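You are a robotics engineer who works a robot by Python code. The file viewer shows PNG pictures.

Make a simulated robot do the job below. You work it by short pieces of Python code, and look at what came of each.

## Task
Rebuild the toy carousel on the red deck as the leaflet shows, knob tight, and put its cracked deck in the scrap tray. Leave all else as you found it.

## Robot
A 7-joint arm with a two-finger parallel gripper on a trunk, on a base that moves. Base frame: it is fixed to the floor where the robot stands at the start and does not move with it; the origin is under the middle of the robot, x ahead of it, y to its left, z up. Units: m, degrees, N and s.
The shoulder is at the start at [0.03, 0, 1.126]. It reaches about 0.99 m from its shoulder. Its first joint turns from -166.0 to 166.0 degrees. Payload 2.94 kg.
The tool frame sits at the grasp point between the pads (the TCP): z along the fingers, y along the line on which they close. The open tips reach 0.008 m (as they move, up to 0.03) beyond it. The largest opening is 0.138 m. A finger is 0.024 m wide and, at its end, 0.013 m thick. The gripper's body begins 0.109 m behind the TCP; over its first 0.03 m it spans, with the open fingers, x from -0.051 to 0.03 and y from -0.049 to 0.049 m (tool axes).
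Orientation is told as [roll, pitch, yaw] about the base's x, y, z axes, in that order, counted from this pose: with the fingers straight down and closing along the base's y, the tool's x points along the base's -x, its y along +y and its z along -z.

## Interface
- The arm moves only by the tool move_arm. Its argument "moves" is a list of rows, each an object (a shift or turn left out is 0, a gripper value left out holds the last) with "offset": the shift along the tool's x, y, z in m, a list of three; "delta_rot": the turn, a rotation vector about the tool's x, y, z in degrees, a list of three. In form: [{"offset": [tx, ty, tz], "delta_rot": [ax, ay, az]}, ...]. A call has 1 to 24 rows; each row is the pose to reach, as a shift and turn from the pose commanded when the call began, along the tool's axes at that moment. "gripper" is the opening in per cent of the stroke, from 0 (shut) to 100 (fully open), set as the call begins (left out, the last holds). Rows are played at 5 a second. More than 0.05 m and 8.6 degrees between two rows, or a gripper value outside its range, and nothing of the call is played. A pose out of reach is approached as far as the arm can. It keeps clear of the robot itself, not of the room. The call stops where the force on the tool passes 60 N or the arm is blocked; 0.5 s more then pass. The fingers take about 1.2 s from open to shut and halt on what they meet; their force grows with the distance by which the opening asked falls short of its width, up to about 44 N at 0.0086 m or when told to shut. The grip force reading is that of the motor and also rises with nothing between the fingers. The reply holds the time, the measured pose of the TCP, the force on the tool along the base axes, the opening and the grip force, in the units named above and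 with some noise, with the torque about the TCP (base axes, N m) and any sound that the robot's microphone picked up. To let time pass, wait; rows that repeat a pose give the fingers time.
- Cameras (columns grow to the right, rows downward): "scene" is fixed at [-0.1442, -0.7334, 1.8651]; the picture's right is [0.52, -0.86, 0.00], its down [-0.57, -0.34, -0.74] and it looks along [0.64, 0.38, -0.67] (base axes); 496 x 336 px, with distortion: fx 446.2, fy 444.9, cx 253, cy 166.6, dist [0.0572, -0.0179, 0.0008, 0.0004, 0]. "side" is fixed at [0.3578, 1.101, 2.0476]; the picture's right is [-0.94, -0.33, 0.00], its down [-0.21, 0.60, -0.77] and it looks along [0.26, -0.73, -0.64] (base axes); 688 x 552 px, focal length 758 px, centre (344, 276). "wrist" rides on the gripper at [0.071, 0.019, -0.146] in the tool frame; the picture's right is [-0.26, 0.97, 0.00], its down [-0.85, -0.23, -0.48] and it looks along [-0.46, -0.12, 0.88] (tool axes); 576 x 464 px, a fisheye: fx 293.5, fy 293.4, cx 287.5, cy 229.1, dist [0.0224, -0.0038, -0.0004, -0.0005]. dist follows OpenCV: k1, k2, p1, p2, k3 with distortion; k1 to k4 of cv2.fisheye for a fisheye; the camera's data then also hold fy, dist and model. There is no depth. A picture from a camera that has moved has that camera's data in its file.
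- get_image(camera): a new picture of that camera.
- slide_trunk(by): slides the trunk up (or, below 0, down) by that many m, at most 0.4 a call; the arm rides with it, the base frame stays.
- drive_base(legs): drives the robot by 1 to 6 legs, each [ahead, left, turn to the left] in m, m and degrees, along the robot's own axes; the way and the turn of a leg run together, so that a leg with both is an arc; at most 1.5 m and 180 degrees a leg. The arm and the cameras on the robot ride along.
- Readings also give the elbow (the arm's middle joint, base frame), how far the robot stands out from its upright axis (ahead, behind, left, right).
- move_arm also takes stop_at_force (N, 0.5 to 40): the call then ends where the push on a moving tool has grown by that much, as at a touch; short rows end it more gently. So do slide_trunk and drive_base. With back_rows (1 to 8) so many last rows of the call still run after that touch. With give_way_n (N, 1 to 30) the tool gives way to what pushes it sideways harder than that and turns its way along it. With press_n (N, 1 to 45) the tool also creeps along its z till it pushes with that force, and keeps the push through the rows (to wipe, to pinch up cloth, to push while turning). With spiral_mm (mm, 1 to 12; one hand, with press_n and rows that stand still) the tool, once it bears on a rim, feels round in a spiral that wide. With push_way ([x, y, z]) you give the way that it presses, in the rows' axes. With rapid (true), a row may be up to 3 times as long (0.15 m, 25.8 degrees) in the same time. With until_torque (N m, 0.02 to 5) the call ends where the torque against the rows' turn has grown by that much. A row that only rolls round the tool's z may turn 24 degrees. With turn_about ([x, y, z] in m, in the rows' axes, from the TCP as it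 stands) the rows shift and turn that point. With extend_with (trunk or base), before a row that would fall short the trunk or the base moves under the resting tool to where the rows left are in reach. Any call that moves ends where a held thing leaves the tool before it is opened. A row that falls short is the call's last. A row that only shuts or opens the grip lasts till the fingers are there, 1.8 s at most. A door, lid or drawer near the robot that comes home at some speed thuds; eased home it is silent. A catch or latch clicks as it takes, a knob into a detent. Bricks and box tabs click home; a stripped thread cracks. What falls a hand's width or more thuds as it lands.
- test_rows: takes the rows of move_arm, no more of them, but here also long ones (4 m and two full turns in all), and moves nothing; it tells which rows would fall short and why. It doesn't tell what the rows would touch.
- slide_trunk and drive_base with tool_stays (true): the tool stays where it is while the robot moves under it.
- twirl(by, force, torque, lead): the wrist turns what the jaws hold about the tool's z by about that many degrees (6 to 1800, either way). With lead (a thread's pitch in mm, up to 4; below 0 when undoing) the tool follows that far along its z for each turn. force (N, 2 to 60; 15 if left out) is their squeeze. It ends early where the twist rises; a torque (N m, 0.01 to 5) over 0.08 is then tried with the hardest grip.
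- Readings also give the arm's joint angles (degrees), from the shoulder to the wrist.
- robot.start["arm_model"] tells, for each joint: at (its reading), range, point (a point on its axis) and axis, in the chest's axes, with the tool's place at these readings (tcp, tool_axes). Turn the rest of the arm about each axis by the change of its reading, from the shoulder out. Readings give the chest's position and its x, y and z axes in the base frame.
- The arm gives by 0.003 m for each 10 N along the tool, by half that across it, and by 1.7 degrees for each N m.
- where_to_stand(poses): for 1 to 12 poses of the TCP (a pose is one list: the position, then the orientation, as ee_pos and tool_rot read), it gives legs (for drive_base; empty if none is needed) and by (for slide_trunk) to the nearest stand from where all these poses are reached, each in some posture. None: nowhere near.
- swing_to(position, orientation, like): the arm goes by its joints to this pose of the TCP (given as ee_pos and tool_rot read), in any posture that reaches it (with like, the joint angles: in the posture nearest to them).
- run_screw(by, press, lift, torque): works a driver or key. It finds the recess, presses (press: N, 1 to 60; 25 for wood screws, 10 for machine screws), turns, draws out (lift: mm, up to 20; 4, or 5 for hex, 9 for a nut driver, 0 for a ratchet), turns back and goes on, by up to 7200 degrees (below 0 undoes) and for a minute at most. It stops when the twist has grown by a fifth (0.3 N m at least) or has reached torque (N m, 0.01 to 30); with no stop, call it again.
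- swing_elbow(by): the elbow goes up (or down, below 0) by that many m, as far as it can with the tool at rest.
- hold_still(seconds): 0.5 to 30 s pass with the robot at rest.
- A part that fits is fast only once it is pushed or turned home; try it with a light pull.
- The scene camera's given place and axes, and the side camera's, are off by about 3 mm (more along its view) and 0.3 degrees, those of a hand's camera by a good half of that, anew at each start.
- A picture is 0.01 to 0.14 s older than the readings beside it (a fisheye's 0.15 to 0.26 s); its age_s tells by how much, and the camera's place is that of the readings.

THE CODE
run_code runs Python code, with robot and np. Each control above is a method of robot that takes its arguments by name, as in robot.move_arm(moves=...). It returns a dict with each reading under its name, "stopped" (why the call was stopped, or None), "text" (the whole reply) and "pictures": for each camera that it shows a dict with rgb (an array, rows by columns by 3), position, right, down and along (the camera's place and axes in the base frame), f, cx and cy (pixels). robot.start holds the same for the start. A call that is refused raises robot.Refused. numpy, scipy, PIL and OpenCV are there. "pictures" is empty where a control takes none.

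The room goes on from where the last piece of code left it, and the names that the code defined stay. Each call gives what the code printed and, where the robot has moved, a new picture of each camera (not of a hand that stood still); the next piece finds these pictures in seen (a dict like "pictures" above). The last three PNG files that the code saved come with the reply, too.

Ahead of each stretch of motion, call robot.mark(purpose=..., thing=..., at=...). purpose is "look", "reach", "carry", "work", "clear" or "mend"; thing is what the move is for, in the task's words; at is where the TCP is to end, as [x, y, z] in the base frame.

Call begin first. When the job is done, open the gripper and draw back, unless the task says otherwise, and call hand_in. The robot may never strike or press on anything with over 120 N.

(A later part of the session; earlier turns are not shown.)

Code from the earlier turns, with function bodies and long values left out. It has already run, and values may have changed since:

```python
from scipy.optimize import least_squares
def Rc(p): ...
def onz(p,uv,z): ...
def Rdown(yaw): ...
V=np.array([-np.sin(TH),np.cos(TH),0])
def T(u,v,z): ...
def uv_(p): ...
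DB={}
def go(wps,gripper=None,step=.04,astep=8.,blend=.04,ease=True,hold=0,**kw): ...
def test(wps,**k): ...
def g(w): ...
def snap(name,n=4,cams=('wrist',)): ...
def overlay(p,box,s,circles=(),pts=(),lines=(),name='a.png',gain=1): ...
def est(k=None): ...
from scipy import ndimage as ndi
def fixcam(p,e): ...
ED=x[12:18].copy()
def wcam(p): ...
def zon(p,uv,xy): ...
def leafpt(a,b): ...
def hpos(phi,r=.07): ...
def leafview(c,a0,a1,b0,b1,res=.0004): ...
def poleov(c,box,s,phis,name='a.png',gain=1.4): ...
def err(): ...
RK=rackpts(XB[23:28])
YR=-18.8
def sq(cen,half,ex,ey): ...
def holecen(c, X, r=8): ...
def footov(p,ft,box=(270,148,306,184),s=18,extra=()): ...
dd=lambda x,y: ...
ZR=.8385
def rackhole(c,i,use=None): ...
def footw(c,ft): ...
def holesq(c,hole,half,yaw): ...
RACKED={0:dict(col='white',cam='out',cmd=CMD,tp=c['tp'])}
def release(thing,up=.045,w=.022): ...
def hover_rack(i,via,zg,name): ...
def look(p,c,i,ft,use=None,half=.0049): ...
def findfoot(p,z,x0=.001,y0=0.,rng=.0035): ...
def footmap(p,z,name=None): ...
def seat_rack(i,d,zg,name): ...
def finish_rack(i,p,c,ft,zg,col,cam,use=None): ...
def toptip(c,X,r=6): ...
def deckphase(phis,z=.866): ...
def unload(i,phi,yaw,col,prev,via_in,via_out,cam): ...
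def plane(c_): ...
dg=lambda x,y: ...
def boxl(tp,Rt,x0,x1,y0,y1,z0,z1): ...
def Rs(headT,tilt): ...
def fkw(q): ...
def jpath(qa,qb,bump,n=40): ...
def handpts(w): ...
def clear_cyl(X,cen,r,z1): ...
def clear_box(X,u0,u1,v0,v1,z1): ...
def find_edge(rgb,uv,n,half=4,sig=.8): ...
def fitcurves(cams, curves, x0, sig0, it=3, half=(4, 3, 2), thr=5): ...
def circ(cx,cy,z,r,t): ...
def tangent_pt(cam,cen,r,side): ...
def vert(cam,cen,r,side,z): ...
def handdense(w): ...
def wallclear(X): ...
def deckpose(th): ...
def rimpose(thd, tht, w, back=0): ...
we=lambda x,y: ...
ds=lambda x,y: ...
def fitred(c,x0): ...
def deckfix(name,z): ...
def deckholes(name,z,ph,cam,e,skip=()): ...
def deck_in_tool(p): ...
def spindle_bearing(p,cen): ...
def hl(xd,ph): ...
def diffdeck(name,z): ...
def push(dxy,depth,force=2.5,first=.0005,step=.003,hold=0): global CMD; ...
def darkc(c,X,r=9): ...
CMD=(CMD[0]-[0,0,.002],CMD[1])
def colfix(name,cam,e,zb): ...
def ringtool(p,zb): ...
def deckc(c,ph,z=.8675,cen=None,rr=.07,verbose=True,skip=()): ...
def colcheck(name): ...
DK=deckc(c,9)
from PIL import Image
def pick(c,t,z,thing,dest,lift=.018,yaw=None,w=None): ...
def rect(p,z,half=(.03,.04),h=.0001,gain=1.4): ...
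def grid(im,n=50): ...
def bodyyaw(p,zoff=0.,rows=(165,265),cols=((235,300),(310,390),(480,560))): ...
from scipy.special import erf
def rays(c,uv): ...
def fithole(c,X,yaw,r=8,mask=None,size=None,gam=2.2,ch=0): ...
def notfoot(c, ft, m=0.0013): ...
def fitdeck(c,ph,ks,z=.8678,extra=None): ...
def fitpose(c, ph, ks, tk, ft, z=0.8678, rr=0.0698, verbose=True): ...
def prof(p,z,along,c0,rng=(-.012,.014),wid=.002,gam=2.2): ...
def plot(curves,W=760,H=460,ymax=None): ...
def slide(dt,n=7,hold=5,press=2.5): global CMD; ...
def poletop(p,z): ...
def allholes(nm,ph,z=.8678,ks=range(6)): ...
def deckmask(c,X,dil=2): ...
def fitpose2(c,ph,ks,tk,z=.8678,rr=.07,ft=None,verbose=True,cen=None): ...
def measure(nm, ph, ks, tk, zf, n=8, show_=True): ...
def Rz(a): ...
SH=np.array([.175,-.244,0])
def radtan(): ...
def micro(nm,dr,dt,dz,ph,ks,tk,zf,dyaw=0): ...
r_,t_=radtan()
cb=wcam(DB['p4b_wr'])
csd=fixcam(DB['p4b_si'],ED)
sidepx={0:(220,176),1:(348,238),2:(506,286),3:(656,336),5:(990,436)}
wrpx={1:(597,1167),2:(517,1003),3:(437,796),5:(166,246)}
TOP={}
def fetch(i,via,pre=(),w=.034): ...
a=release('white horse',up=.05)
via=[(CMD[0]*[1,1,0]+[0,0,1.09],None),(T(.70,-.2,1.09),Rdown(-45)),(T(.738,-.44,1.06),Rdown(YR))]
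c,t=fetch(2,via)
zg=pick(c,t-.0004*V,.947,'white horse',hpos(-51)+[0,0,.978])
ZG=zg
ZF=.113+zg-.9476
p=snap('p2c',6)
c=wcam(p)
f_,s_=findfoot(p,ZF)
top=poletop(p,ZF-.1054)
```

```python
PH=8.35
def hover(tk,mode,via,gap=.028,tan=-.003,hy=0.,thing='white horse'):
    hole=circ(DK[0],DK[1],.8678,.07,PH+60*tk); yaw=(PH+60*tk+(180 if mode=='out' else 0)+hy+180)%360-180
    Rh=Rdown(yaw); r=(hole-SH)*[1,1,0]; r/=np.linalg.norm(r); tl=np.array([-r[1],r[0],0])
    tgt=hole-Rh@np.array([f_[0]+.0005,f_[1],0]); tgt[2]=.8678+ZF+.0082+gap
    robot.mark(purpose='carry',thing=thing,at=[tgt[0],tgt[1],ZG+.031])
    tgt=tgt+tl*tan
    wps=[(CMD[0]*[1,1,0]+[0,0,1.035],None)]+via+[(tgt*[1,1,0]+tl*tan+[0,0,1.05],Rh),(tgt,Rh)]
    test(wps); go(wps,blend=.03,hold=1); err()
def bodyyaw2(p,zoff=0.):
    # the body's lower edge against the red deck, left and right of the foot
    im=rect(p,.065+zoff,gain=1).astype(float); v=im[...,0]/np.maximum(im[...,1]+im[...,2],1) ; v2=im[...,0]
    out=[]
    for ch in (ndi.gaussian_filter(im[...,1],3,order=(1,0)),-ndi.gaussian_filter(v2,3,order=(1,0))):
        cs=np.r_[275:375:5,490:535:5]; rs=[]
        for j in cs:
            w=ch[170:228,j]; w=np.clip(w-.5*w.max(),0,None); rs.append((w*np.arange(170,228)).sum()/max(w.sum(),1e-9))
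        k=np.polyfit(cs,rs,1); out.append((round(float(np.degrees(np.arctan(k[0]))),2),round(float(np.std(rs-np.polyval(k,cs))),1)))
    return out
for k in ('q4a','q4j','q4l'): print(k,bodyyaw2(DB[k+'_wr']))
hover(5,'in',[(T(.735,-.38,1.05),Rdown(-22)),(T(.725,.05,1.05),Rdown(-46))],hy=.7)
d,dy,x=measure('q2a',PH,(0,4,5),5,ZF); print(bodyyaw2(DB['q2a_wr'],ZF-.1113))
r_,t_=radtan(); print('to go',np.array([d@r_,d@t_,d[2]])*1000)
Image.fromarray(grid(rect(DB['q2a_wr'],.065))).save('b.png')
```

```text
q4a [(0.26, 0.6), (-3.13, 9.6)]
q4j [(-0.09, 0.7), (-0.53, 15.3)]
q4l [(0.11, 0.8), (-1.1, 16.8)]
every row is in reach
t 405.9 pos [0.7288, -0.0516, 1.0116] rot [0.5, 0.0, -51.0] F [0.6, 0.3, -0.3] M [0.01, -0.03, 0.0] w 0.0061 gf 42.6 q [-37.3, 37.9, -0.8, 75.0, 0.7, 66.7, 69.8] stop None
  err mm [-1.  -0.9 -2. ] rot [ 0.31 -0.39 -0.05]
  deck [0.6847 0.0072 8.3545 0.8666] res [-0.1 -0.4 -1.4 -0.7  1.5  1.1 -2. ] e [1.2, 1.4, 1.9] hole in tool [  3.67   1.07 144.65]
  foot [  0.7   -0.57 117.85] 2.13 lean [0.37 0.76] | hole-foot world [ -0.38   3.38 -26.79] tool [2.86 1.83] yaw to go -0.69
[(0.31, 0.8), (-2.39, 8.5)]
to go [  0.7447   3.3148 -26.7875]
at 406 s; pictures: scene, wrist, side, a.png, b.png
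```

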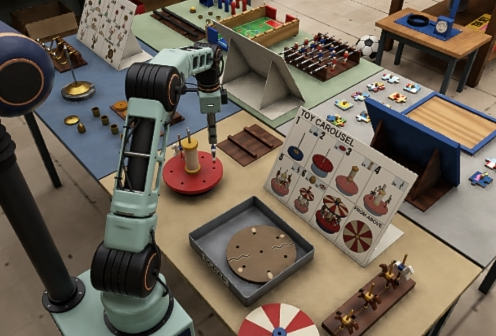

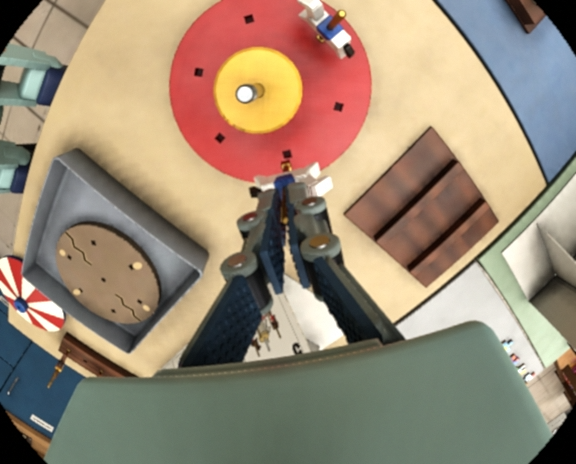

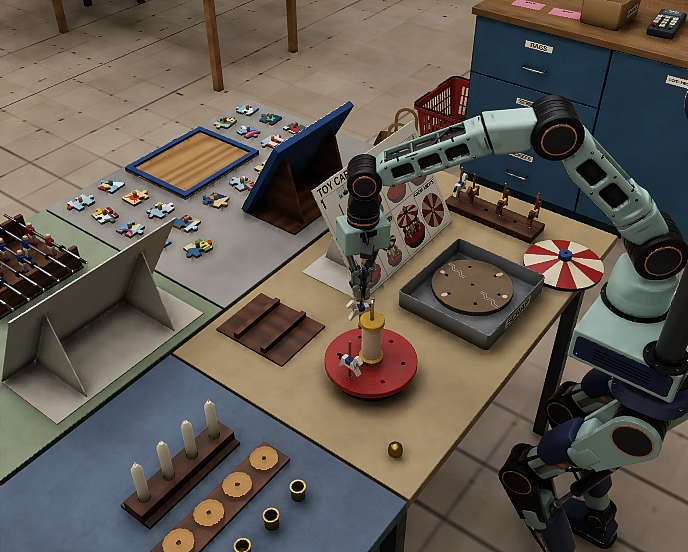

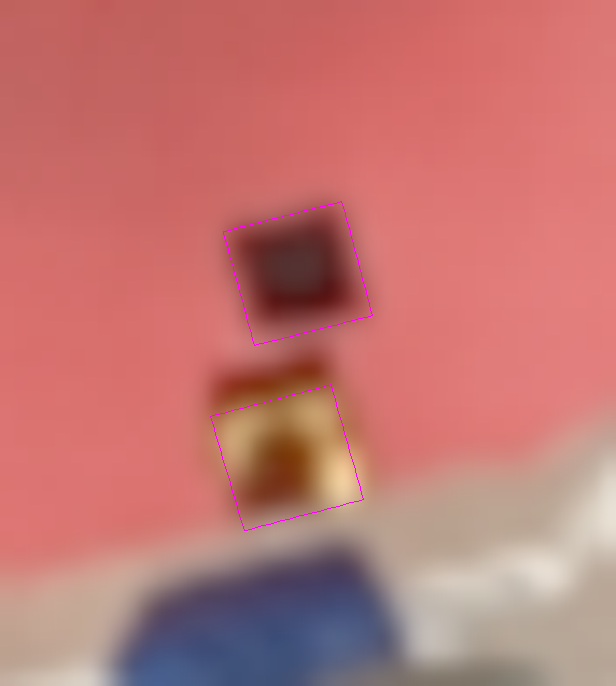

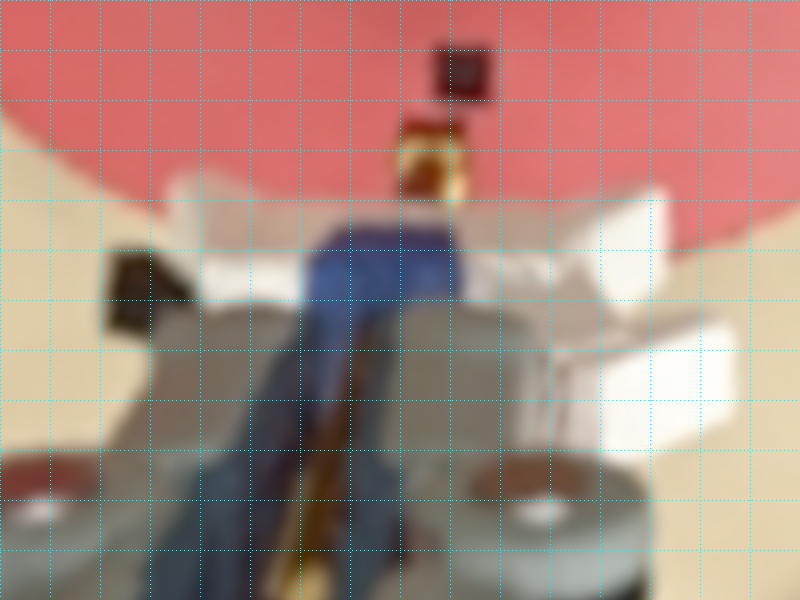

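```python
BIAS=np.zeros(3)
def direct(nm,ph,ks,tk,zf):
    p=DB[nm+'_wr']; c=wcam(p); f_,s_=findfoot(p,zf); x,H_,ht=fitpose2(c,ph,ks,tk,ft=f_)
    X=H_
    for it in range(2): X,x2,e=fithole(c,X,x[2]+60*tk,size=8.8,r=7,mask=notfoot(c,f_))
    b=c['Rt'].T@(X-H_); print('  direct - predicted (tool mm)',(b*1000).round(2),x2.round(2),round(e,1)); return b
def measure(nm,ph,ks,tk,zf,n=8,show_=True):
    p=snap(nm,n) if nm+'_wr' not in DB else DB[nm+'_wr']; c=wcam(p)
    f_,s_=findfoot(p,zf); top=poletop(p,zf-.1054); ax_=(f_+[.0003,0,0]-top)/.1054
    fb=f_+[.00045,0,0]+ax_*.0082
    x,H_,ht=fitpose2(c,ph,ks,tk,ft=f_); H_=H_+c['Rt']@BIAS
    d=H_-footw(c,fb); dt=c['Rt'].T@(d*[1,1,0]); yw=np.degrees(np.arctan2(-c['Rt'][1,0],-c['Rt'][0,0]))
    dy=(x[2]+60*tk-yw+45)%90-45
    print('  foot',(fb*1000).round(2),s_,'lean',((c['Rt']@ax_)[:2]*57.3).round(2),'| hole-foot world',(d*1000).round(2),'tool',(dt[:2]*1000).round(2),'yaw to go',round(dy,2))
    if show_: Image.fromarray(footov(p,f_,box=(266,135,310,184),s=14,extra=holesq(c,H_,.0044,x[2]+60*tk))).save('a.png')
    return d,dy,x
for ks in ((0,4),(0,4,3),(0,4,3,2)): b=direct('q2a',PH,ks,5,ZF)
KS=(0,4,3); BIAS=direct('q2a',PH,KS,5,ZF)
d,dy,x=measure('q2a',PH,KS,5,ZF); o=np.array([d@r_,d@t_,d[2]])*1000; print(o)
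o,dy,x=micro('q2b',o[0],o[1]-1.1,o[2]+8,PH,KS,5,ZF)
```

```text
deck [0.6848 0.0072 8.3962 0.8668] res [ 0.8 -0.2 -0.8  0.3 -1.7] e [1.2, 1.4] hole in tool [  3.6    1.17 144.49]
  direct - predicted (tool mm) [ 0.3  -0.23 -0.  ] [ -0.     0.   309.2    8.91   1.08   0.59   0.02] 1.9
  deck [0.6849 0.0072 8.3828 0.8666] res [ 0.8  0.  -0.5  0.1 -0.4 -0.1 -1.9] e [1.2, 1.4, 1.6] hole in tool [  3.58   1.18 144.6 ]
  direct - predicted (tool mm) [ 0.29 -0.25 -0.  ] [ -0.     0.   309.2    8.91   1.08   0.59   0.02] 1.9
  deck [0.6849 0.0072 8.3907 0.8667] res [ 0.8 -0.1 -0.5  0.2 -0.5 -0.   0.2  0.1 -1.9] e [1.2, 1.4, 1.6, 0.8] hole in tool [  3.59   1.18 144.58]
  direct - predicted (tool mm) [ 0.29 -0.25 -0.  ] [ -0.     0.   309.2    8.91   1.08   0.59   0.02] 1.9
  deck [0.6849 0.0072 8.3828 0.8666] res [ 0.8  0.  -0.5  0.1 -0.4 -0.1 -1.9] e [1.2, 1.4, 1.6] hole in tool [  3.58   1.18 144.6 ]
  direct - predicted (tool mm) [ 0.29 -0.25 -0.  ] [ -0.     0.   309.2    8.91   1.08   0.59   0.02] 1.9
  deck [0.6849 0.0072 8.3828 0.8666] res [ 0.8  0.  -0.5  0.1 -0.4 -0.1 -1.9] e [1.2, 1.4, 1.6] hole in tool [  3.58   1.18 144.6 ]
  foot [  0.7   -0.57 117.85] 2.13 lean [0.37 0.76] | hole-foot world [ -0.64   3.55 -26.74] tool [3.16 1.74] yaw to go -0.66
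[  0.5636   3.5665 -26.7402]
t 407.5 pos [0.7289, -0.0489, 0.9924] rot [0.5, 0.0, -50.9] F [0.1, -0.4, -0.9] M [-0.02, -0.01, 0.05] w 0.0061 gf 42.1 q [-37.6, 39.1, -0.8, 76.1, 0.7, 64.4, 70.0] stop None
    ['mean force: [-0.03, 0.34, -0.24]']
  deck [0.6857 0.0069 8.4057 0.8671] res [ 0.4 -0.1 -0.4  0.3 -0.1 -0.1 -1.2] e [1.1, 0.8, 1.1] hole in tool [  0.57  -0.67 125.16]
  foot [  0.81  -1.   117.85] 1.86 lean [0.13 0.6 ] | hole-foot world [ 0.08  0.12 -7.31] tool [0.04 0.14] yaw to go -0.7
  to go rad,tan,z [ 0.12  0.09 -7.31]
at 407 s; pictures: scene, wrist, side, a.png
```

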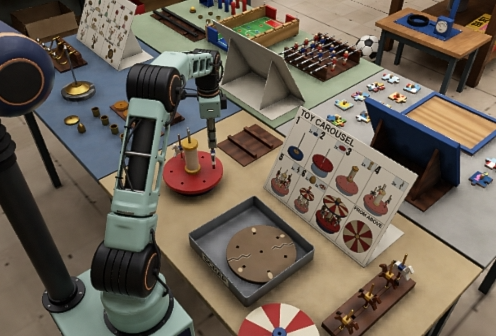

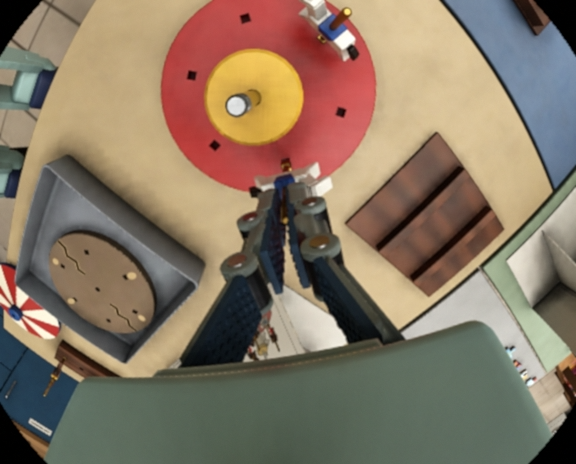

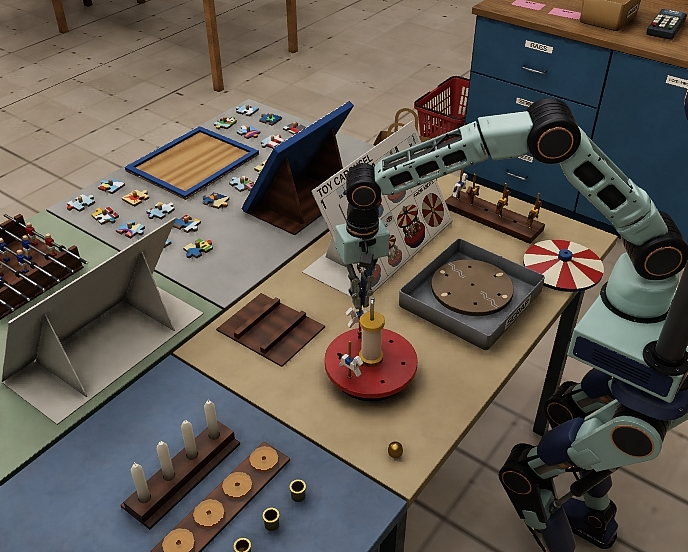

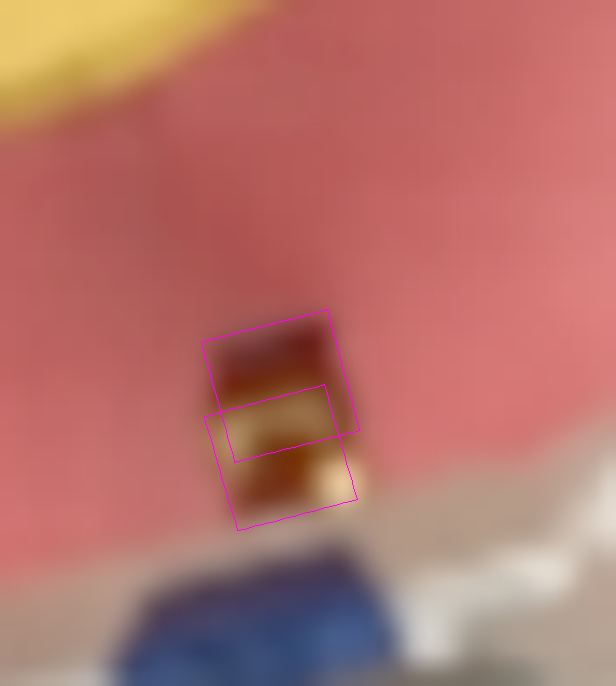

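```python
def footband(p,zf):
    # foot bottom from its dark front face against the plain deck
    f0,s_=findfoot(p,zf); zb=zf+.0084; xs=f0[0]+.0034
    s,v=prof(p,zb,'y',xs,rng=(-.011,.009),wid=.0004); v=v[:,0]
    f=lambda x:x[3]+x[5]*s+(x[4]-x[3])*.5*(erf((s-x[0])/x[2]/1.414)-erf((s-x[1])/x[2]/1.414))-v
    q=least_squares(f,[-5,3,1,v.max(),v.min(),0]).x; yc=(q[0]+q[1])/2+.2
    s,v=prof(p,zb,'x',yc/1000,rng=(f0[0]-.001,f0[0]+.0065),wid=.002); G_=v[:,1]; i=G_.argmax(); lo=G_[i:].min(); j=i+np.argmax(G_[i:]<(G_[i]+lo)/2)
    xt=np.interp(-(G_[i]+lo)/2,-G_[j-1:j+1],s[j-1:j+1])
    print('  findfoot',(f0*1000).round(2),s_,'band y',q[:2].round(2),'-> y',round(yc,2),'top edge',round(xt,2),'-> x',round(xt-1.5,2))
    return np.array([(xt-1.5)/1000,yc/1000,zb]),f0
footband(DB['q4a_wr'],.1113); FB,f0=footband(DB['q2a_wr'],ZF)
cu=[[],[]]
for nm,zf in (('q4a',.1113),('q2a',ZF),('q2b',ZF)):
    P=DB[nm+'_wr']; s,v=prof(P,zf+.0084,'x',-.0008,rng=(-.006,.012)); cu[0].append((s,v[:,0],nm))
    s,v=prof(P,zf+.0084,'y',.0034,rng=(-.010,.008),wid=.0004); cu[1].append((s,v[:,0],nm))
Image.fromarray(np.hstack([plot(c_) for c_ in cu])).save('b.png')
```

```text
findfoot [ -0.2  -1.  111.3] 2.05 band y [-5.54  3.27] -> y -0.94 top edge 1.51 -> x 0.01
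  findfoot [  0.2   -0.6  109.65] 2.13 band y [-5.11  3.69] -> y -0.51 top edge 1.79 -> x 0.29
at 407 s; pictures: b.png
```

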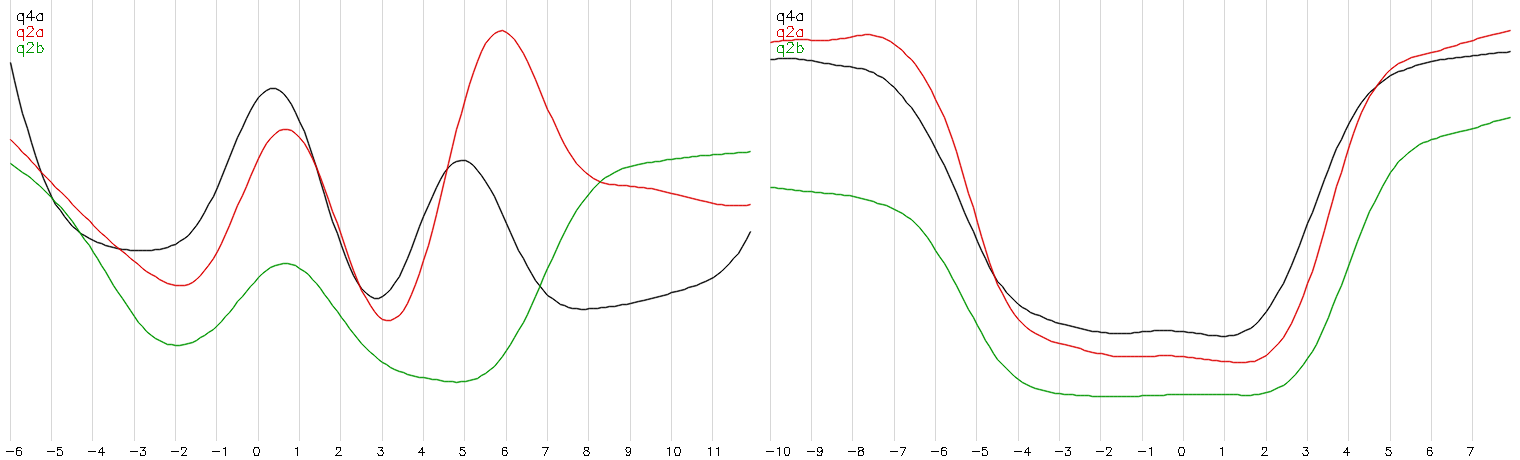

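```python
FB=np.array([.00065,-.00055,ZF+.0082])
def measure(nm,ph,ks,tk,zf,n=8,show_=True):
    p=snap(nm,n) if nm+'_wr' not in DB else DB[nm+'_wr']; c=wcam(p)
    f_,s_=findfoot(p,zf)
    x,H_,ht=FIT(c,ph,ks,tk,ft=f_); H_=H_+c['Rt']@BIAS
    d=H_-footw(c,FB); dt=c['Rt'].T@(d*[1,1,0]); yw=np.degrees(np.arctan2(-c['Rt'][1,0],-c['Rt'][0,0]))
    dy=(x[2]+60*tk-yw+45)%90-45
    print('  findfoot',(f_*1000).round(2),s_,'| hole-foot world',(d*1000).round(2),'tool',(dt[:2]*1000).round(2),'yaw to go',round(dy,2))
    if show_: Image.fromarray(footov(p,FB-[0,0,.0082],box=(266,135,310,184),s=14,extra=holesq(c,H_,.0044,x[2]+60*tk))).save('a.png')
    return d,dy,x
FIT=fitpose2
d,dy,x=measure('q2b',PH,KS,5,ZF); o=np.array([d@r_,d@t_,d[2]])*1000; print(o)
o,dy,x=micro('q2c',o[0]*.8,o[1]*.8,o[2]+1.3,PH,KS,5,ZF)
```

```text
deck [0.6857 0.0069 8.4057 0.8671] res [ 0.4 -0.1 -0.4  0.3 -0.1 -0.1 -1.2] e [1.1, 0.8, 1.1] hole in tool [  0.57  -0.67 125.16]
  findfoot [  0.3   -1.   109.65] 1.86 | hole-foot world [-0.37 -0.04 -7.31] tool [ 0.2  -0.31] yaw to go -0.7
[-0.3593  0.0866 -7.3113]
t 408.3 pos [0.7277, -0.0485, 0.9878] rot [0.5, 0.0, -50.9] F [-0.1, 0.0, 0.1] M [0.0, 0.0, 0.04] w 0.0061 gf 42.5 q [-37.6, 39.4, -0.8, 76.4, 0.7, 63.8, 70.0] stop None
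    ['mean force: [-0.04, -0.06, -0.18]']
  deck [0.6841 0.007  8.3737 0.8678] res [ 0.   0.1  0.2 -0.2 -0.2  0.1 -0.1] e [1.4, 1.1, 1.2] hole in tool [  0.99  -0.66 119.64]
  findfoot [  0.3   -1.4  109.65] 1.79 | hole-foot world [-0.66  0.28 -1.79] tool [ 0.63 -0.34] yaw to go -0.67
  to go rad,tan,z [-0.53  0.48 -1.79]
at 408 s; pictures: scene, wrist, side, a.png
```

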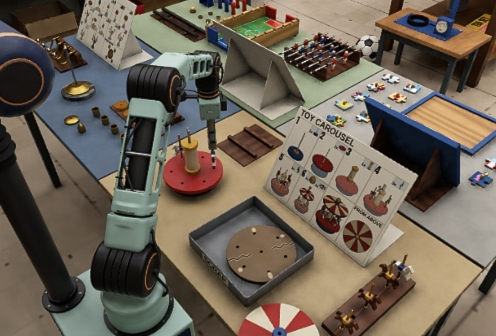

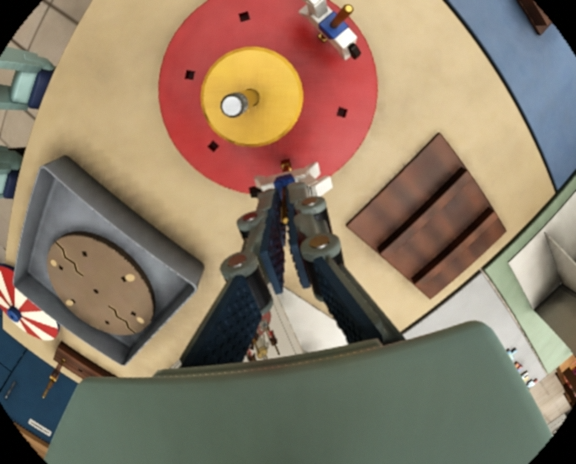

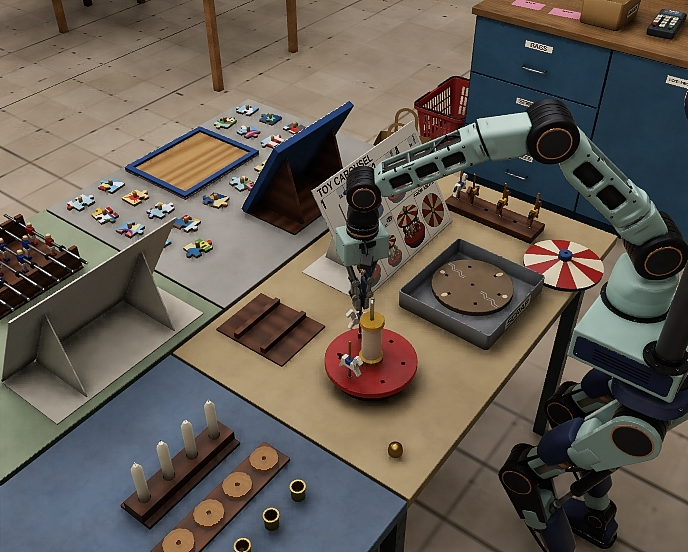

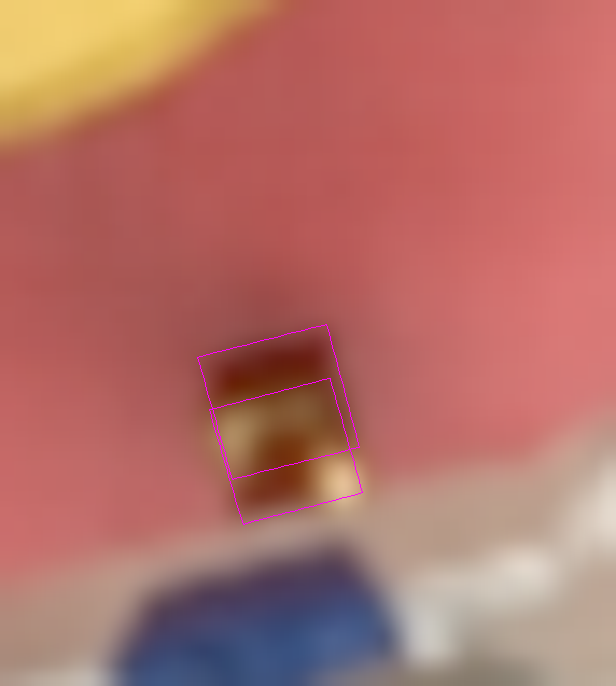

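```python
def insert(o,k=.7,extra=.003):
    r_,t_=radtan(); dd=(r_*o[0]+t_*o[1])*k/1000
    r=push(dd,-o[2]/1000+.0108+extra,force=2.,first=.0007,step=.002); z=np.mean([e[2] for e in est()])
    print('  z',round(z,4),'seat',round(ZG+.031,4)); return z<ZG+.031+.002
def off_tool(o):
    r_,t_=radtan(); return np.abs((CMD[1].T@(r_*o[0]+t_*o[1]))[:2]).max()
o,dy,x=micro('q2d',-.42,.42,-1.0,PH,KS,5,ZF)
if off_tool(o)<.42:
    ok=insert(o); d,dy,x=measure('q2e',PH,KS,5,ZF)
```

```text
t 409.0 pos [0.7293, -0.0496, 0.9865] rot [0.5, 0.0, -50.9] F [-0.2, 0.1, 0.5] M [0.01, 0.0, -0.03] w 0.0061 gf 43.2 q [-37.6, 39.4, -0.8, 76.5, 0.7, 63.6, 70.0] stop None
    ['mean force: [0.1, -0.02, -0.13]']
  deck [0.6851 0.006  8.4727 0.8674] res [ 0.1  0.   0.1  0.2 -0.2 -0.3 -0.7] e [1.3, 1.1, 1.4] hole in tool [  1.04  -0.83 118.73]
  findfoot [  0.1   -1.1  109.65] 1.96 | hole-foot world [-0.83  0.2  -0.88] tool [ 0.68 -0.52] yaw to go -0.69
  to go rad,tan,z [-0.71  0.47 -0.88]
at 409 s; pictures: scene, wrist, side, a.png
```

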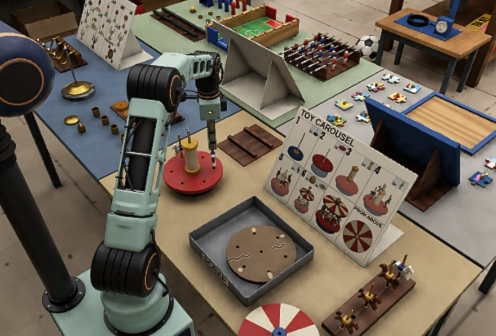

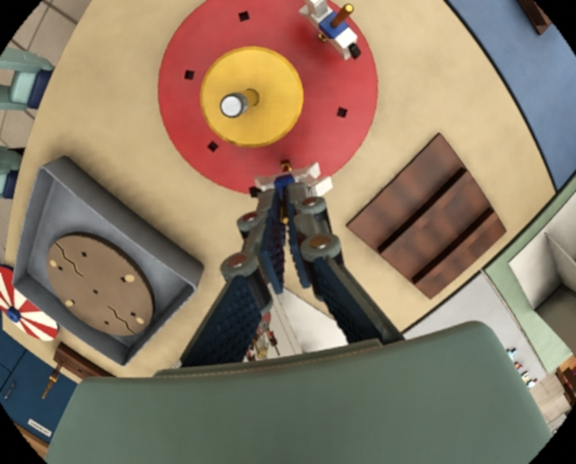

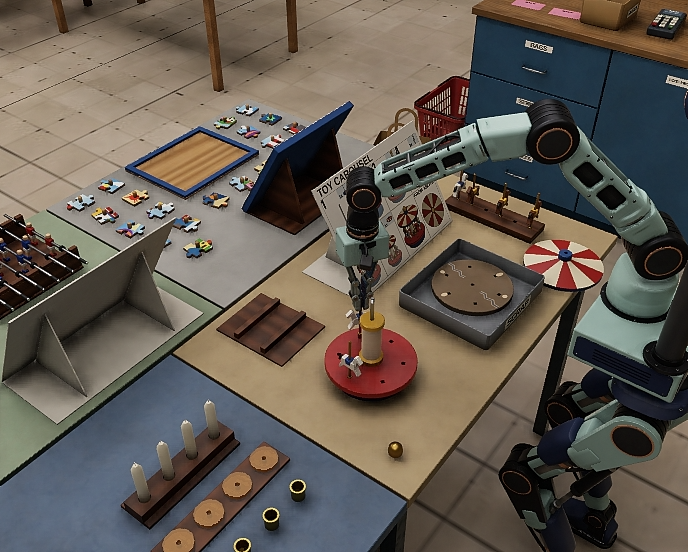

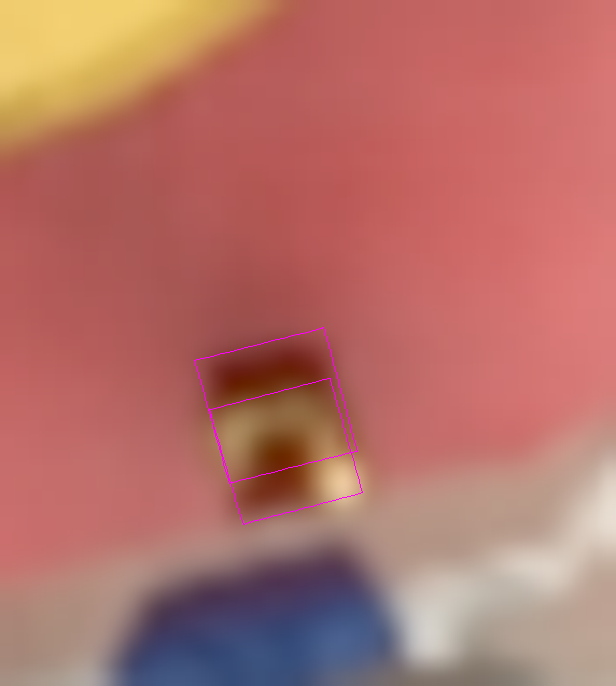

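```python
o,dy,x=micro('q2e',-.45,.35,-.01,PH,KS,5,ZF)
if off_tool(o)<.42:
    ok=insert(o,k=.4); d,dy,x=measure('q2f',PH,KS,5,ZF)
```

```text
t 409.7 pos [0.7268, -0.0497, 0.9858] rot [0.5, 0.0, -50.9] F [0.2, 0.2, -0.4] M [0.0, -0.01, -0.01] w 0.0061 gf 42.4 q [-37.6, 39.3, -0.8, 76.8, 0.7, 63.5, 70.0] stop None
    ['mean force: [0.0, -0.29, -0.65]']
  deck [0.6846 0.0064 8.4718 0.8679] res [-0.1 -0.2 -0.2  0.3  0.3 -0.1  0.2] e [1.6, 1.2, 1.1] hole in tool [  0.91   0.2  118.6 ]
  findfoot [  0.3   -0.6  109.65] 2.07 | hole-foot world [ 0.05  0.75 -0.75] tool [0.55 0.51] yaw to go -0.68
  to go rad,tan,z [ 0.29  0.69 -0.75]
at 410 s; pictures: scene, wrist, side, a.png
```

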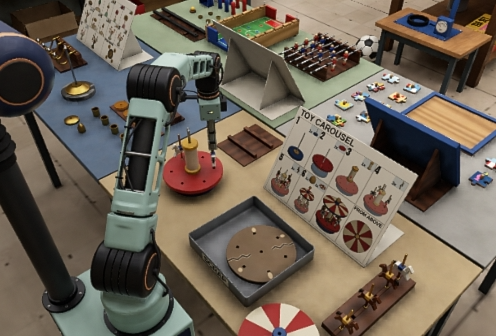

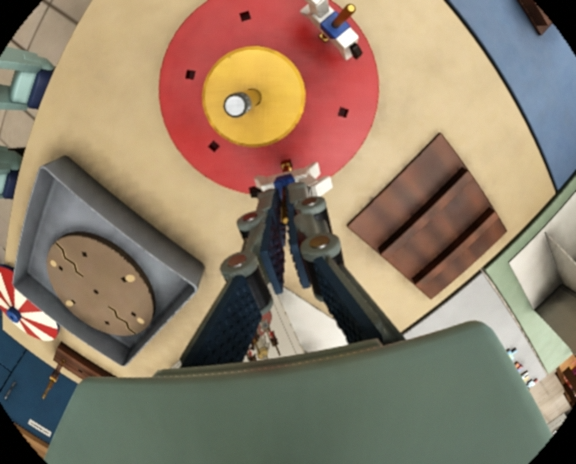

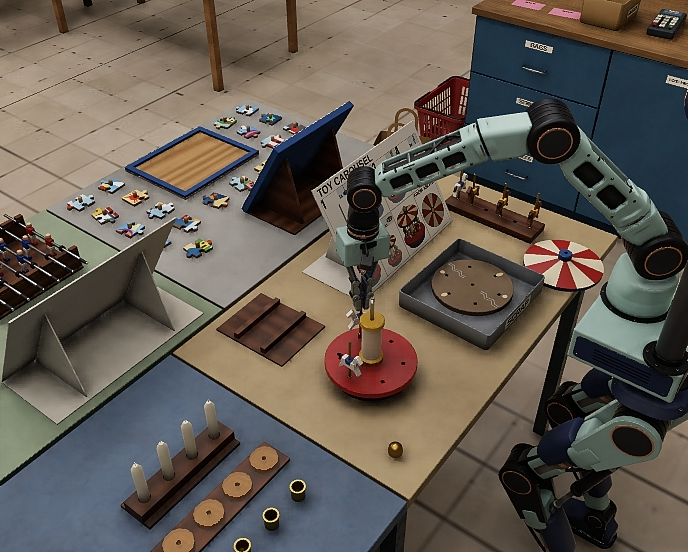

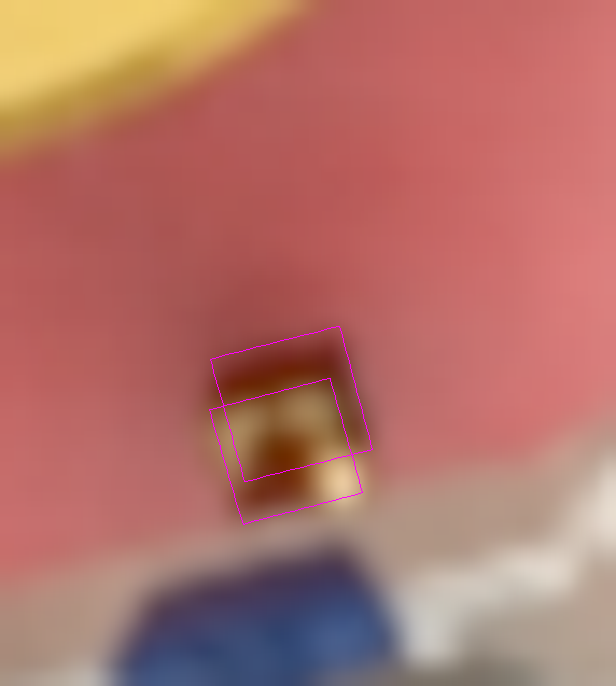

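```python
o,dy,x=micro('q2f',.12,.55,-.01,PH,KS,5,ZF)
if off_tool(o)<.42:
    ok=insert(o,k=.4); d,dy,x=measure('q2g',PH,KS,5,ZF)
```

```text
t 410.4 pos [0.7272, -0.049, 0.9863] rot [0.5, 0.0, -50.9] F [-1.2, 0.1, 0.9] M [-0.01, 0.01, 0.02] w 0.0061 gf 42.6 q [-37.7, 39.2, -0.8, 76.9, 0.7, 63.4, 70.1] stop None
    ['mean force: [0.23, 0.01, -0.15]']
  deck [0.6841 0.0066 8.5275 0.868 ] res [-0.2  0.1  0.3  0.  -0.1 -0.1  0.3] e [1.8, 1.1, 1.0] hole in tool [ -0.15   0.04 118.39]
  findfoot [  0.3   -0.8  109.65] 2.05 | hole-foot world [ 0.59 -0.17 -0.54] tool [-0.51  0.35] yaw to go -0.64
  to go rad,tan,z [ 0.5  -0.36 -0.54]
at 410 s; pictures: scene, wrist, side, a.png
```

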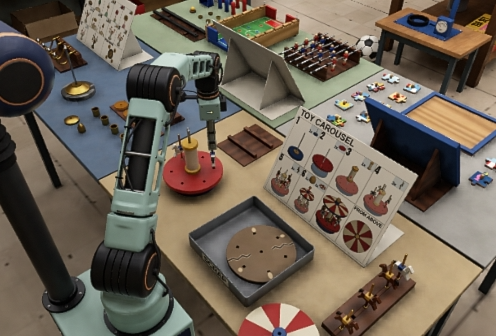

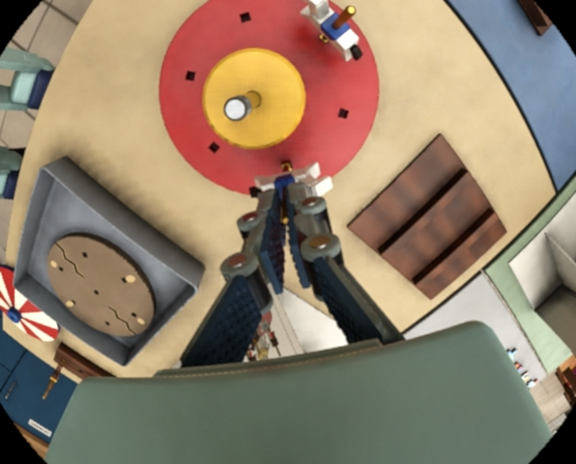

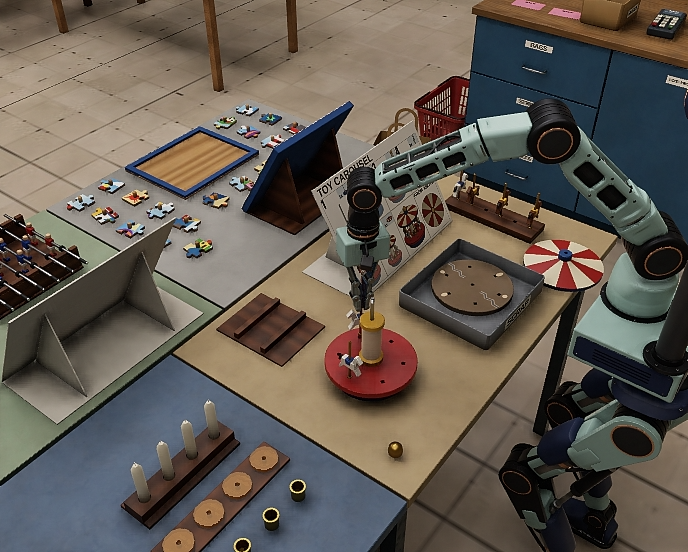

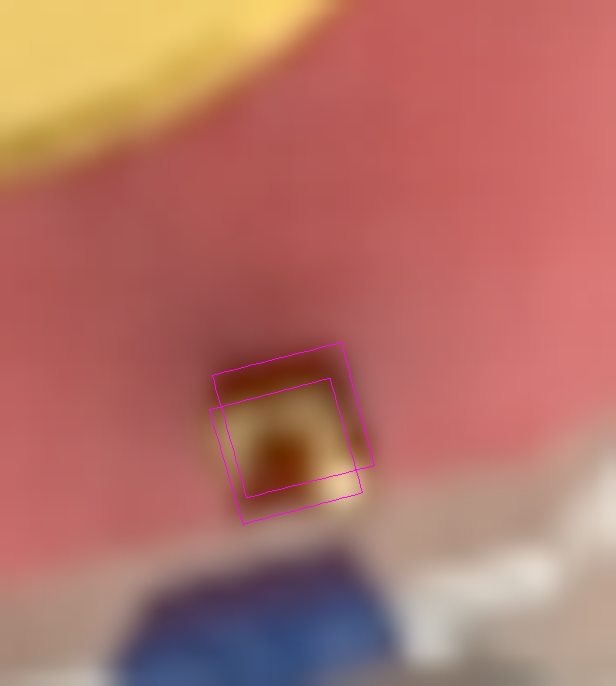

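```python
ok=insert(np.array([.5,-.2,o[2]]),k=.8); d,dy,x=measure('q2g',PH,KS,5,ZF)
```

```text
push: went 0.0126 stopped True pos [0.7268, -0.0485, 0.9743] F [0.4, -1.4, 0.3] M [-0.02, 0.0, 0.02] w 0.0061 t 412.5 []
  z 0.9747 seat 0.9752
  deck [0.6844 0.007  8.4461 0.8681] res [-0.2 -0.2 -0.3  0.4  0.5 -0.1  0.5] e [1.1, 1.2, 1.3] hole in tool [ -0.27  -0.95 107.14]
  findfoot [ -1.3   -1.   109.65] 2.0 | hole-foot world [-0.18 -0.94 10.71] tool [-0.61 -0.73] yaw to go -0.67
at 413 s; pictures: scene, wrist, side, a.png
```

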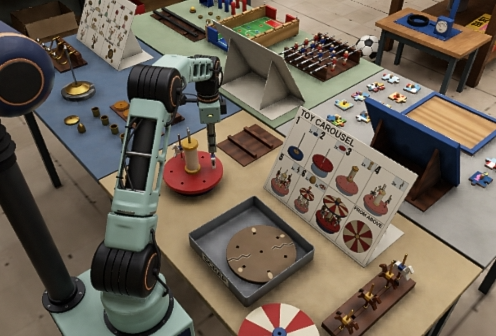

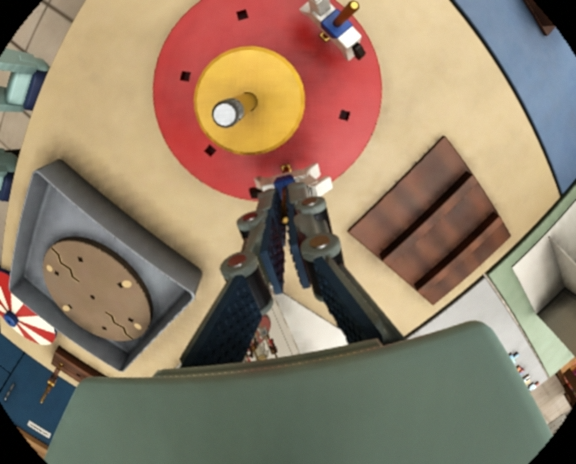

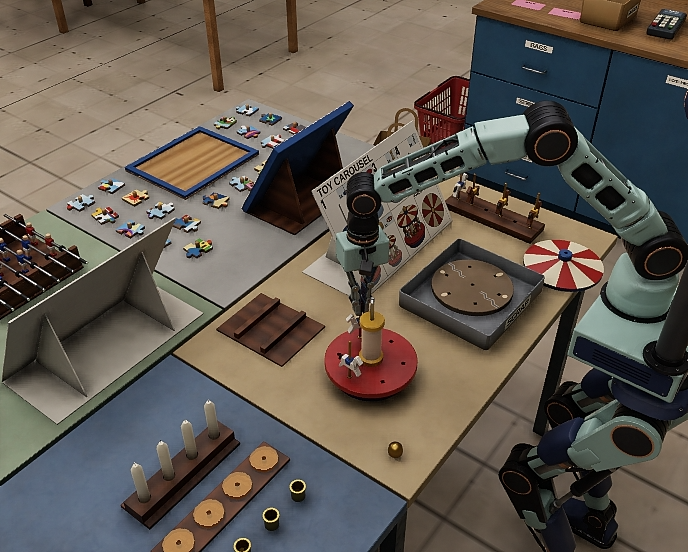

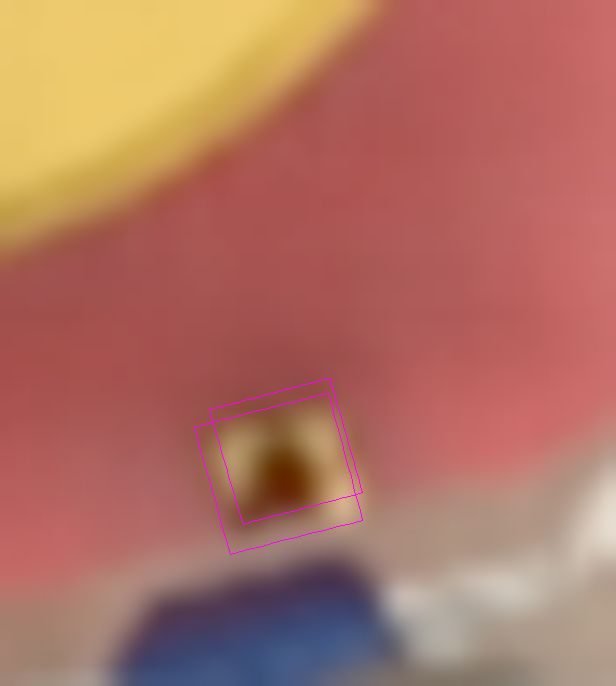

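```python
PH=x[2]
a=release('white horse',up=.045)
via=[(CMD[0]*[1,1,0]+[0,0,1.055],None),(T(.735,-.2,1.06),Rdown(-30)),(T(.765,-.41,1.05),Rdown(YR))]
test([(a,None)]+via+[(RK[0]+[0,0,1.02],Rdown(YR)),(RK[0]+[0,0,.947],Rdown(YR))])
go([(a,None)],step=.025,ease=False)
c,t=fetch(0,via)
```

```text
every row is in reach
t 414.2 pos [0.7278, -0.0488, 1.0231] rot [0.6, -0.1, -50.9] F [0.4, 0.5, -0.1] M [-0.03, 0.01, -0.02] w 0.0219 gf 0.1 q [-37.7, 37.4, -0.9, 74.0, 0.7, 68.1, 70.0] stop None
t 418.8 pos [0.6489, -0.7016, 0.9803] rot [0.4, -0.1, -19.1] F [-0.3, -0.6, 0.1] M [-0.01, -0.01, 0.0] w 0.0341 gf 0.1 q [23.7, 54.0, -6.2, 51.0, 5.6, 75.3, -27.4] stop None
  err mm [-2.3  0.2 -1.5] rot [ 0.35 -0.22 -0.3 ]
top - hole uv mm [ 0.1 -0.9] tool - hole [-3. -1.]
at 419 s; pictures: scene, wrist, side, b.png
```

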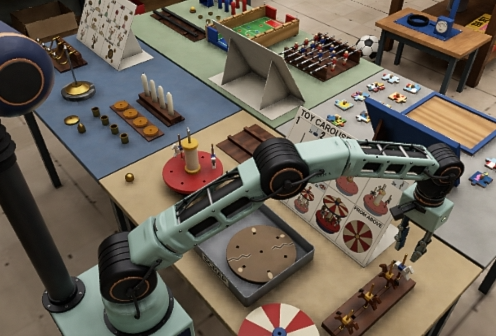

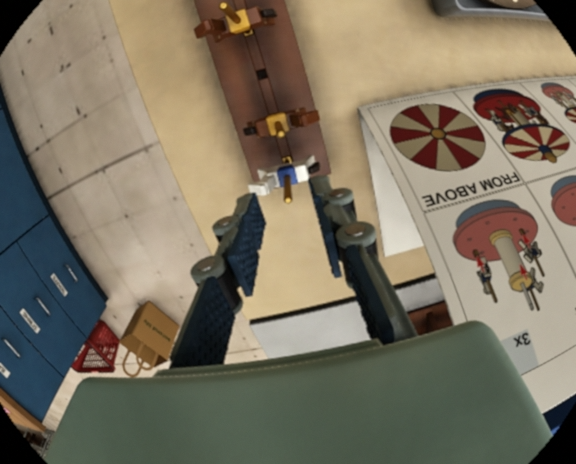

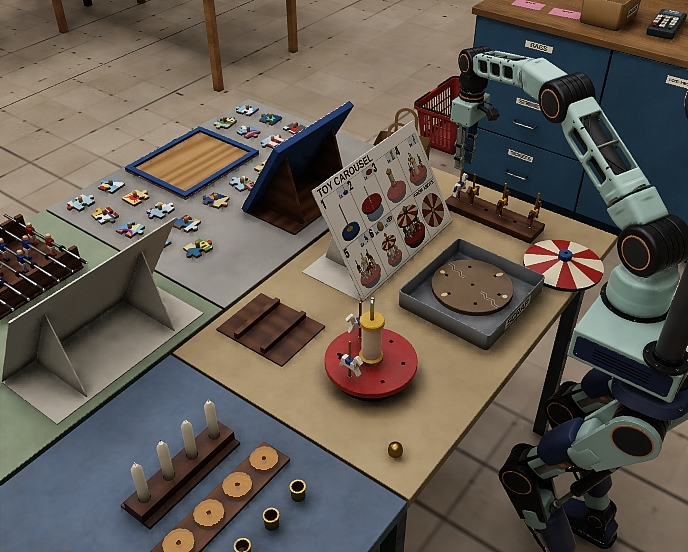

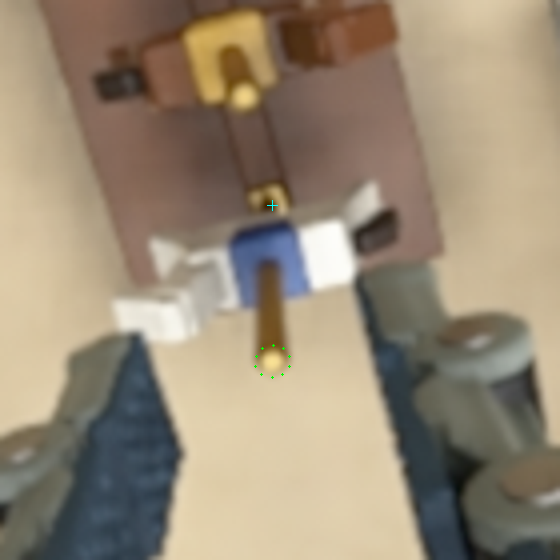

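```python
def hover(tk,mode,via,gap=.028,tan=0.,hy=0.,thing='white horse',up=1.035):
    hole=circ(DK[0],DK[1],.8678,.07,PH+60*tk); yaw=(PH+60*tk+(180 if mode=='out' else 0)+hy+180)%360-180
    Rh=Rdown(yaw); r=(hole-SH)*[1,1,0]; r/=np.linalg.norm(r); tl=np.array([-r[1],r[0],0])
    tgt=hole-Rh@np.array([f_[0]+.0005,f_[1],0]); tgt[2]=.8678+ZF+.0082+gap
    robot.mark(purpose='carry',thing=thing,at=[tgt[0],tgt[1],ZG+.031])
    tgt=tgt+tl*tan
    wps=[(CMD[0]*[1,1,0]+[0,0,up],None)]+via+[(tgt*[1,1,0]+[0,0,via[-1][0][2]],Rh),(tgt,Rh)]
    test(wps); go(wps,blend=.03,hold=1); err()
zg=pick(c,t+.0003*V,.948,'white horse',hpos(-171)+[0,0,.978]); ZG=zg; ZF=.113+zg-.9476
p=snap('p0c',6); c=wcam(p)
f_,s_=findfoot(p,ZF); top=poletop(p,ZF-.1054); print(zg,f_,s_,top,bodyyaw(p))
assert s_>1.7 and np.linalg.norm((f_-top)[:2])<.003
hover(3,'out',[(T(.775,-.38,1.055),Rdown(-16)),(T(.605,.06,1.05),Rdown(5))],up=1.055)
p=snap('q0a',8); FB,f0=footband(p,ZF); print(bodyyaw2(p,ZF-.1113)[0],poletop(p,ZF-.1054))
KS=(2,4); BIAS=direct('q0a',PH,KS,3,ZF)
FB=np.array([(FB[0]+.00035+f0[0]+.0005)/2,(FB[1]+f0[1])/2,ZF+.0082]); print(FB)
d,dy,x=measure('q0a',PH,KS,3,ZF); r_,t_=radtan(); o=np.array([d@r_,d@t_,d[2]])*1000; print('to go',o)
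```

```text
t 420.1 pos [0.6512, -0.701, 0.9464] rot [0.3, -0.2, -19.1] F [0.1, 0.5, -0.4] M [0.02, 0.04, -0.04] w 0.0341 gf 0.0 q [23.6, 56.3, -6.0, 52.3, 5.6, 71.7, -27.3] stop None
  err mm [-2.7  0.6 -1.5] rot [ 0.22 -0.29 -0.3 ]
t 421.1 pos [0.6513, -0.7012, 0.9461] rot [0.2, 0.0, -18.7] F [0.3, 0.2, 0.0] M [0.02, -0.02, -0.03] w 0.0062 gf 43.0 q [23.6, 56.3, -5.9, 52.3, 5.6, 71.7, -27.7] stop None
    ['mean force: [0.15, 0.05, 0.1]']
t 422.4 pos [0.6541, -0.7017, 0.9659] rot [0.2, 0.0, -18.7] F [0.0, 1.3, 0.2] M [0.01, -0.03, 0.02] w 0.0062 gf 42.3 q [23.6, 55.5, -6.0, 50.7, 5.4, 74.1, -27.5] stop None
0.9462599865450447 [ 0.0008 -0.0012  0.1117] 2.17 [ 0.0003 -0.0009  0.0063] 2.6
every row is in reach
t 427.4 pos [0.614, -0.0018, 1.0174] rot [0.1, -0.2, 8.6] F [0.4, 0.3, -0.5] M [0.02, -0.01, 0.03] w 0.0062 gf 42.1 q [-33.7, 25.5, 16.8, 95.7, -8.3, 59.8, 26.8] stop None
  err mm [-2.2 -0.2  2.2] rot [ 0.13 -0.18  0.15]
  findfoot [  0.4   -0.7  111.66] 2.13 band y [-5.38  3.81] -> y -0.58 top edge 2.04 -> x 0.54
(2.81, 1.6) [ 0.0002 -0.001   0.0063]
  deck [0.6855 0.007  8.5815 0.8676] res [ 0.1 -0.  -0.1  0.  -0.3] e [1.3, 1.1] hole in tool [ -0.62  -2.45 149.73]
  direct - predicted (tool mm) [-0.06  0.21  0.  ] [  0.     0.   189.09   8.75   1.06   0.58   0.03] 0.9
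[ 0.0009 -0.0006  0.1199]
  deck [0.6855 0.007  8.5815 0.8676] res [ 0.1 -0.  -0.1  0.  -0.3] e [1.3, 1.1] hole in tool [ -0.62  -2.45 149.73]
  findfoot [  0.4   -0.7  111.66] 2.13 | hole-foot world [  1.88  -1.3  -29.87] tool [-1.66 -1.56] yaw to go -0.05
to go [  1.0244  -2.0399 -29.8689]
at 427 s; pictures: scene, wrist, side, a.png
```

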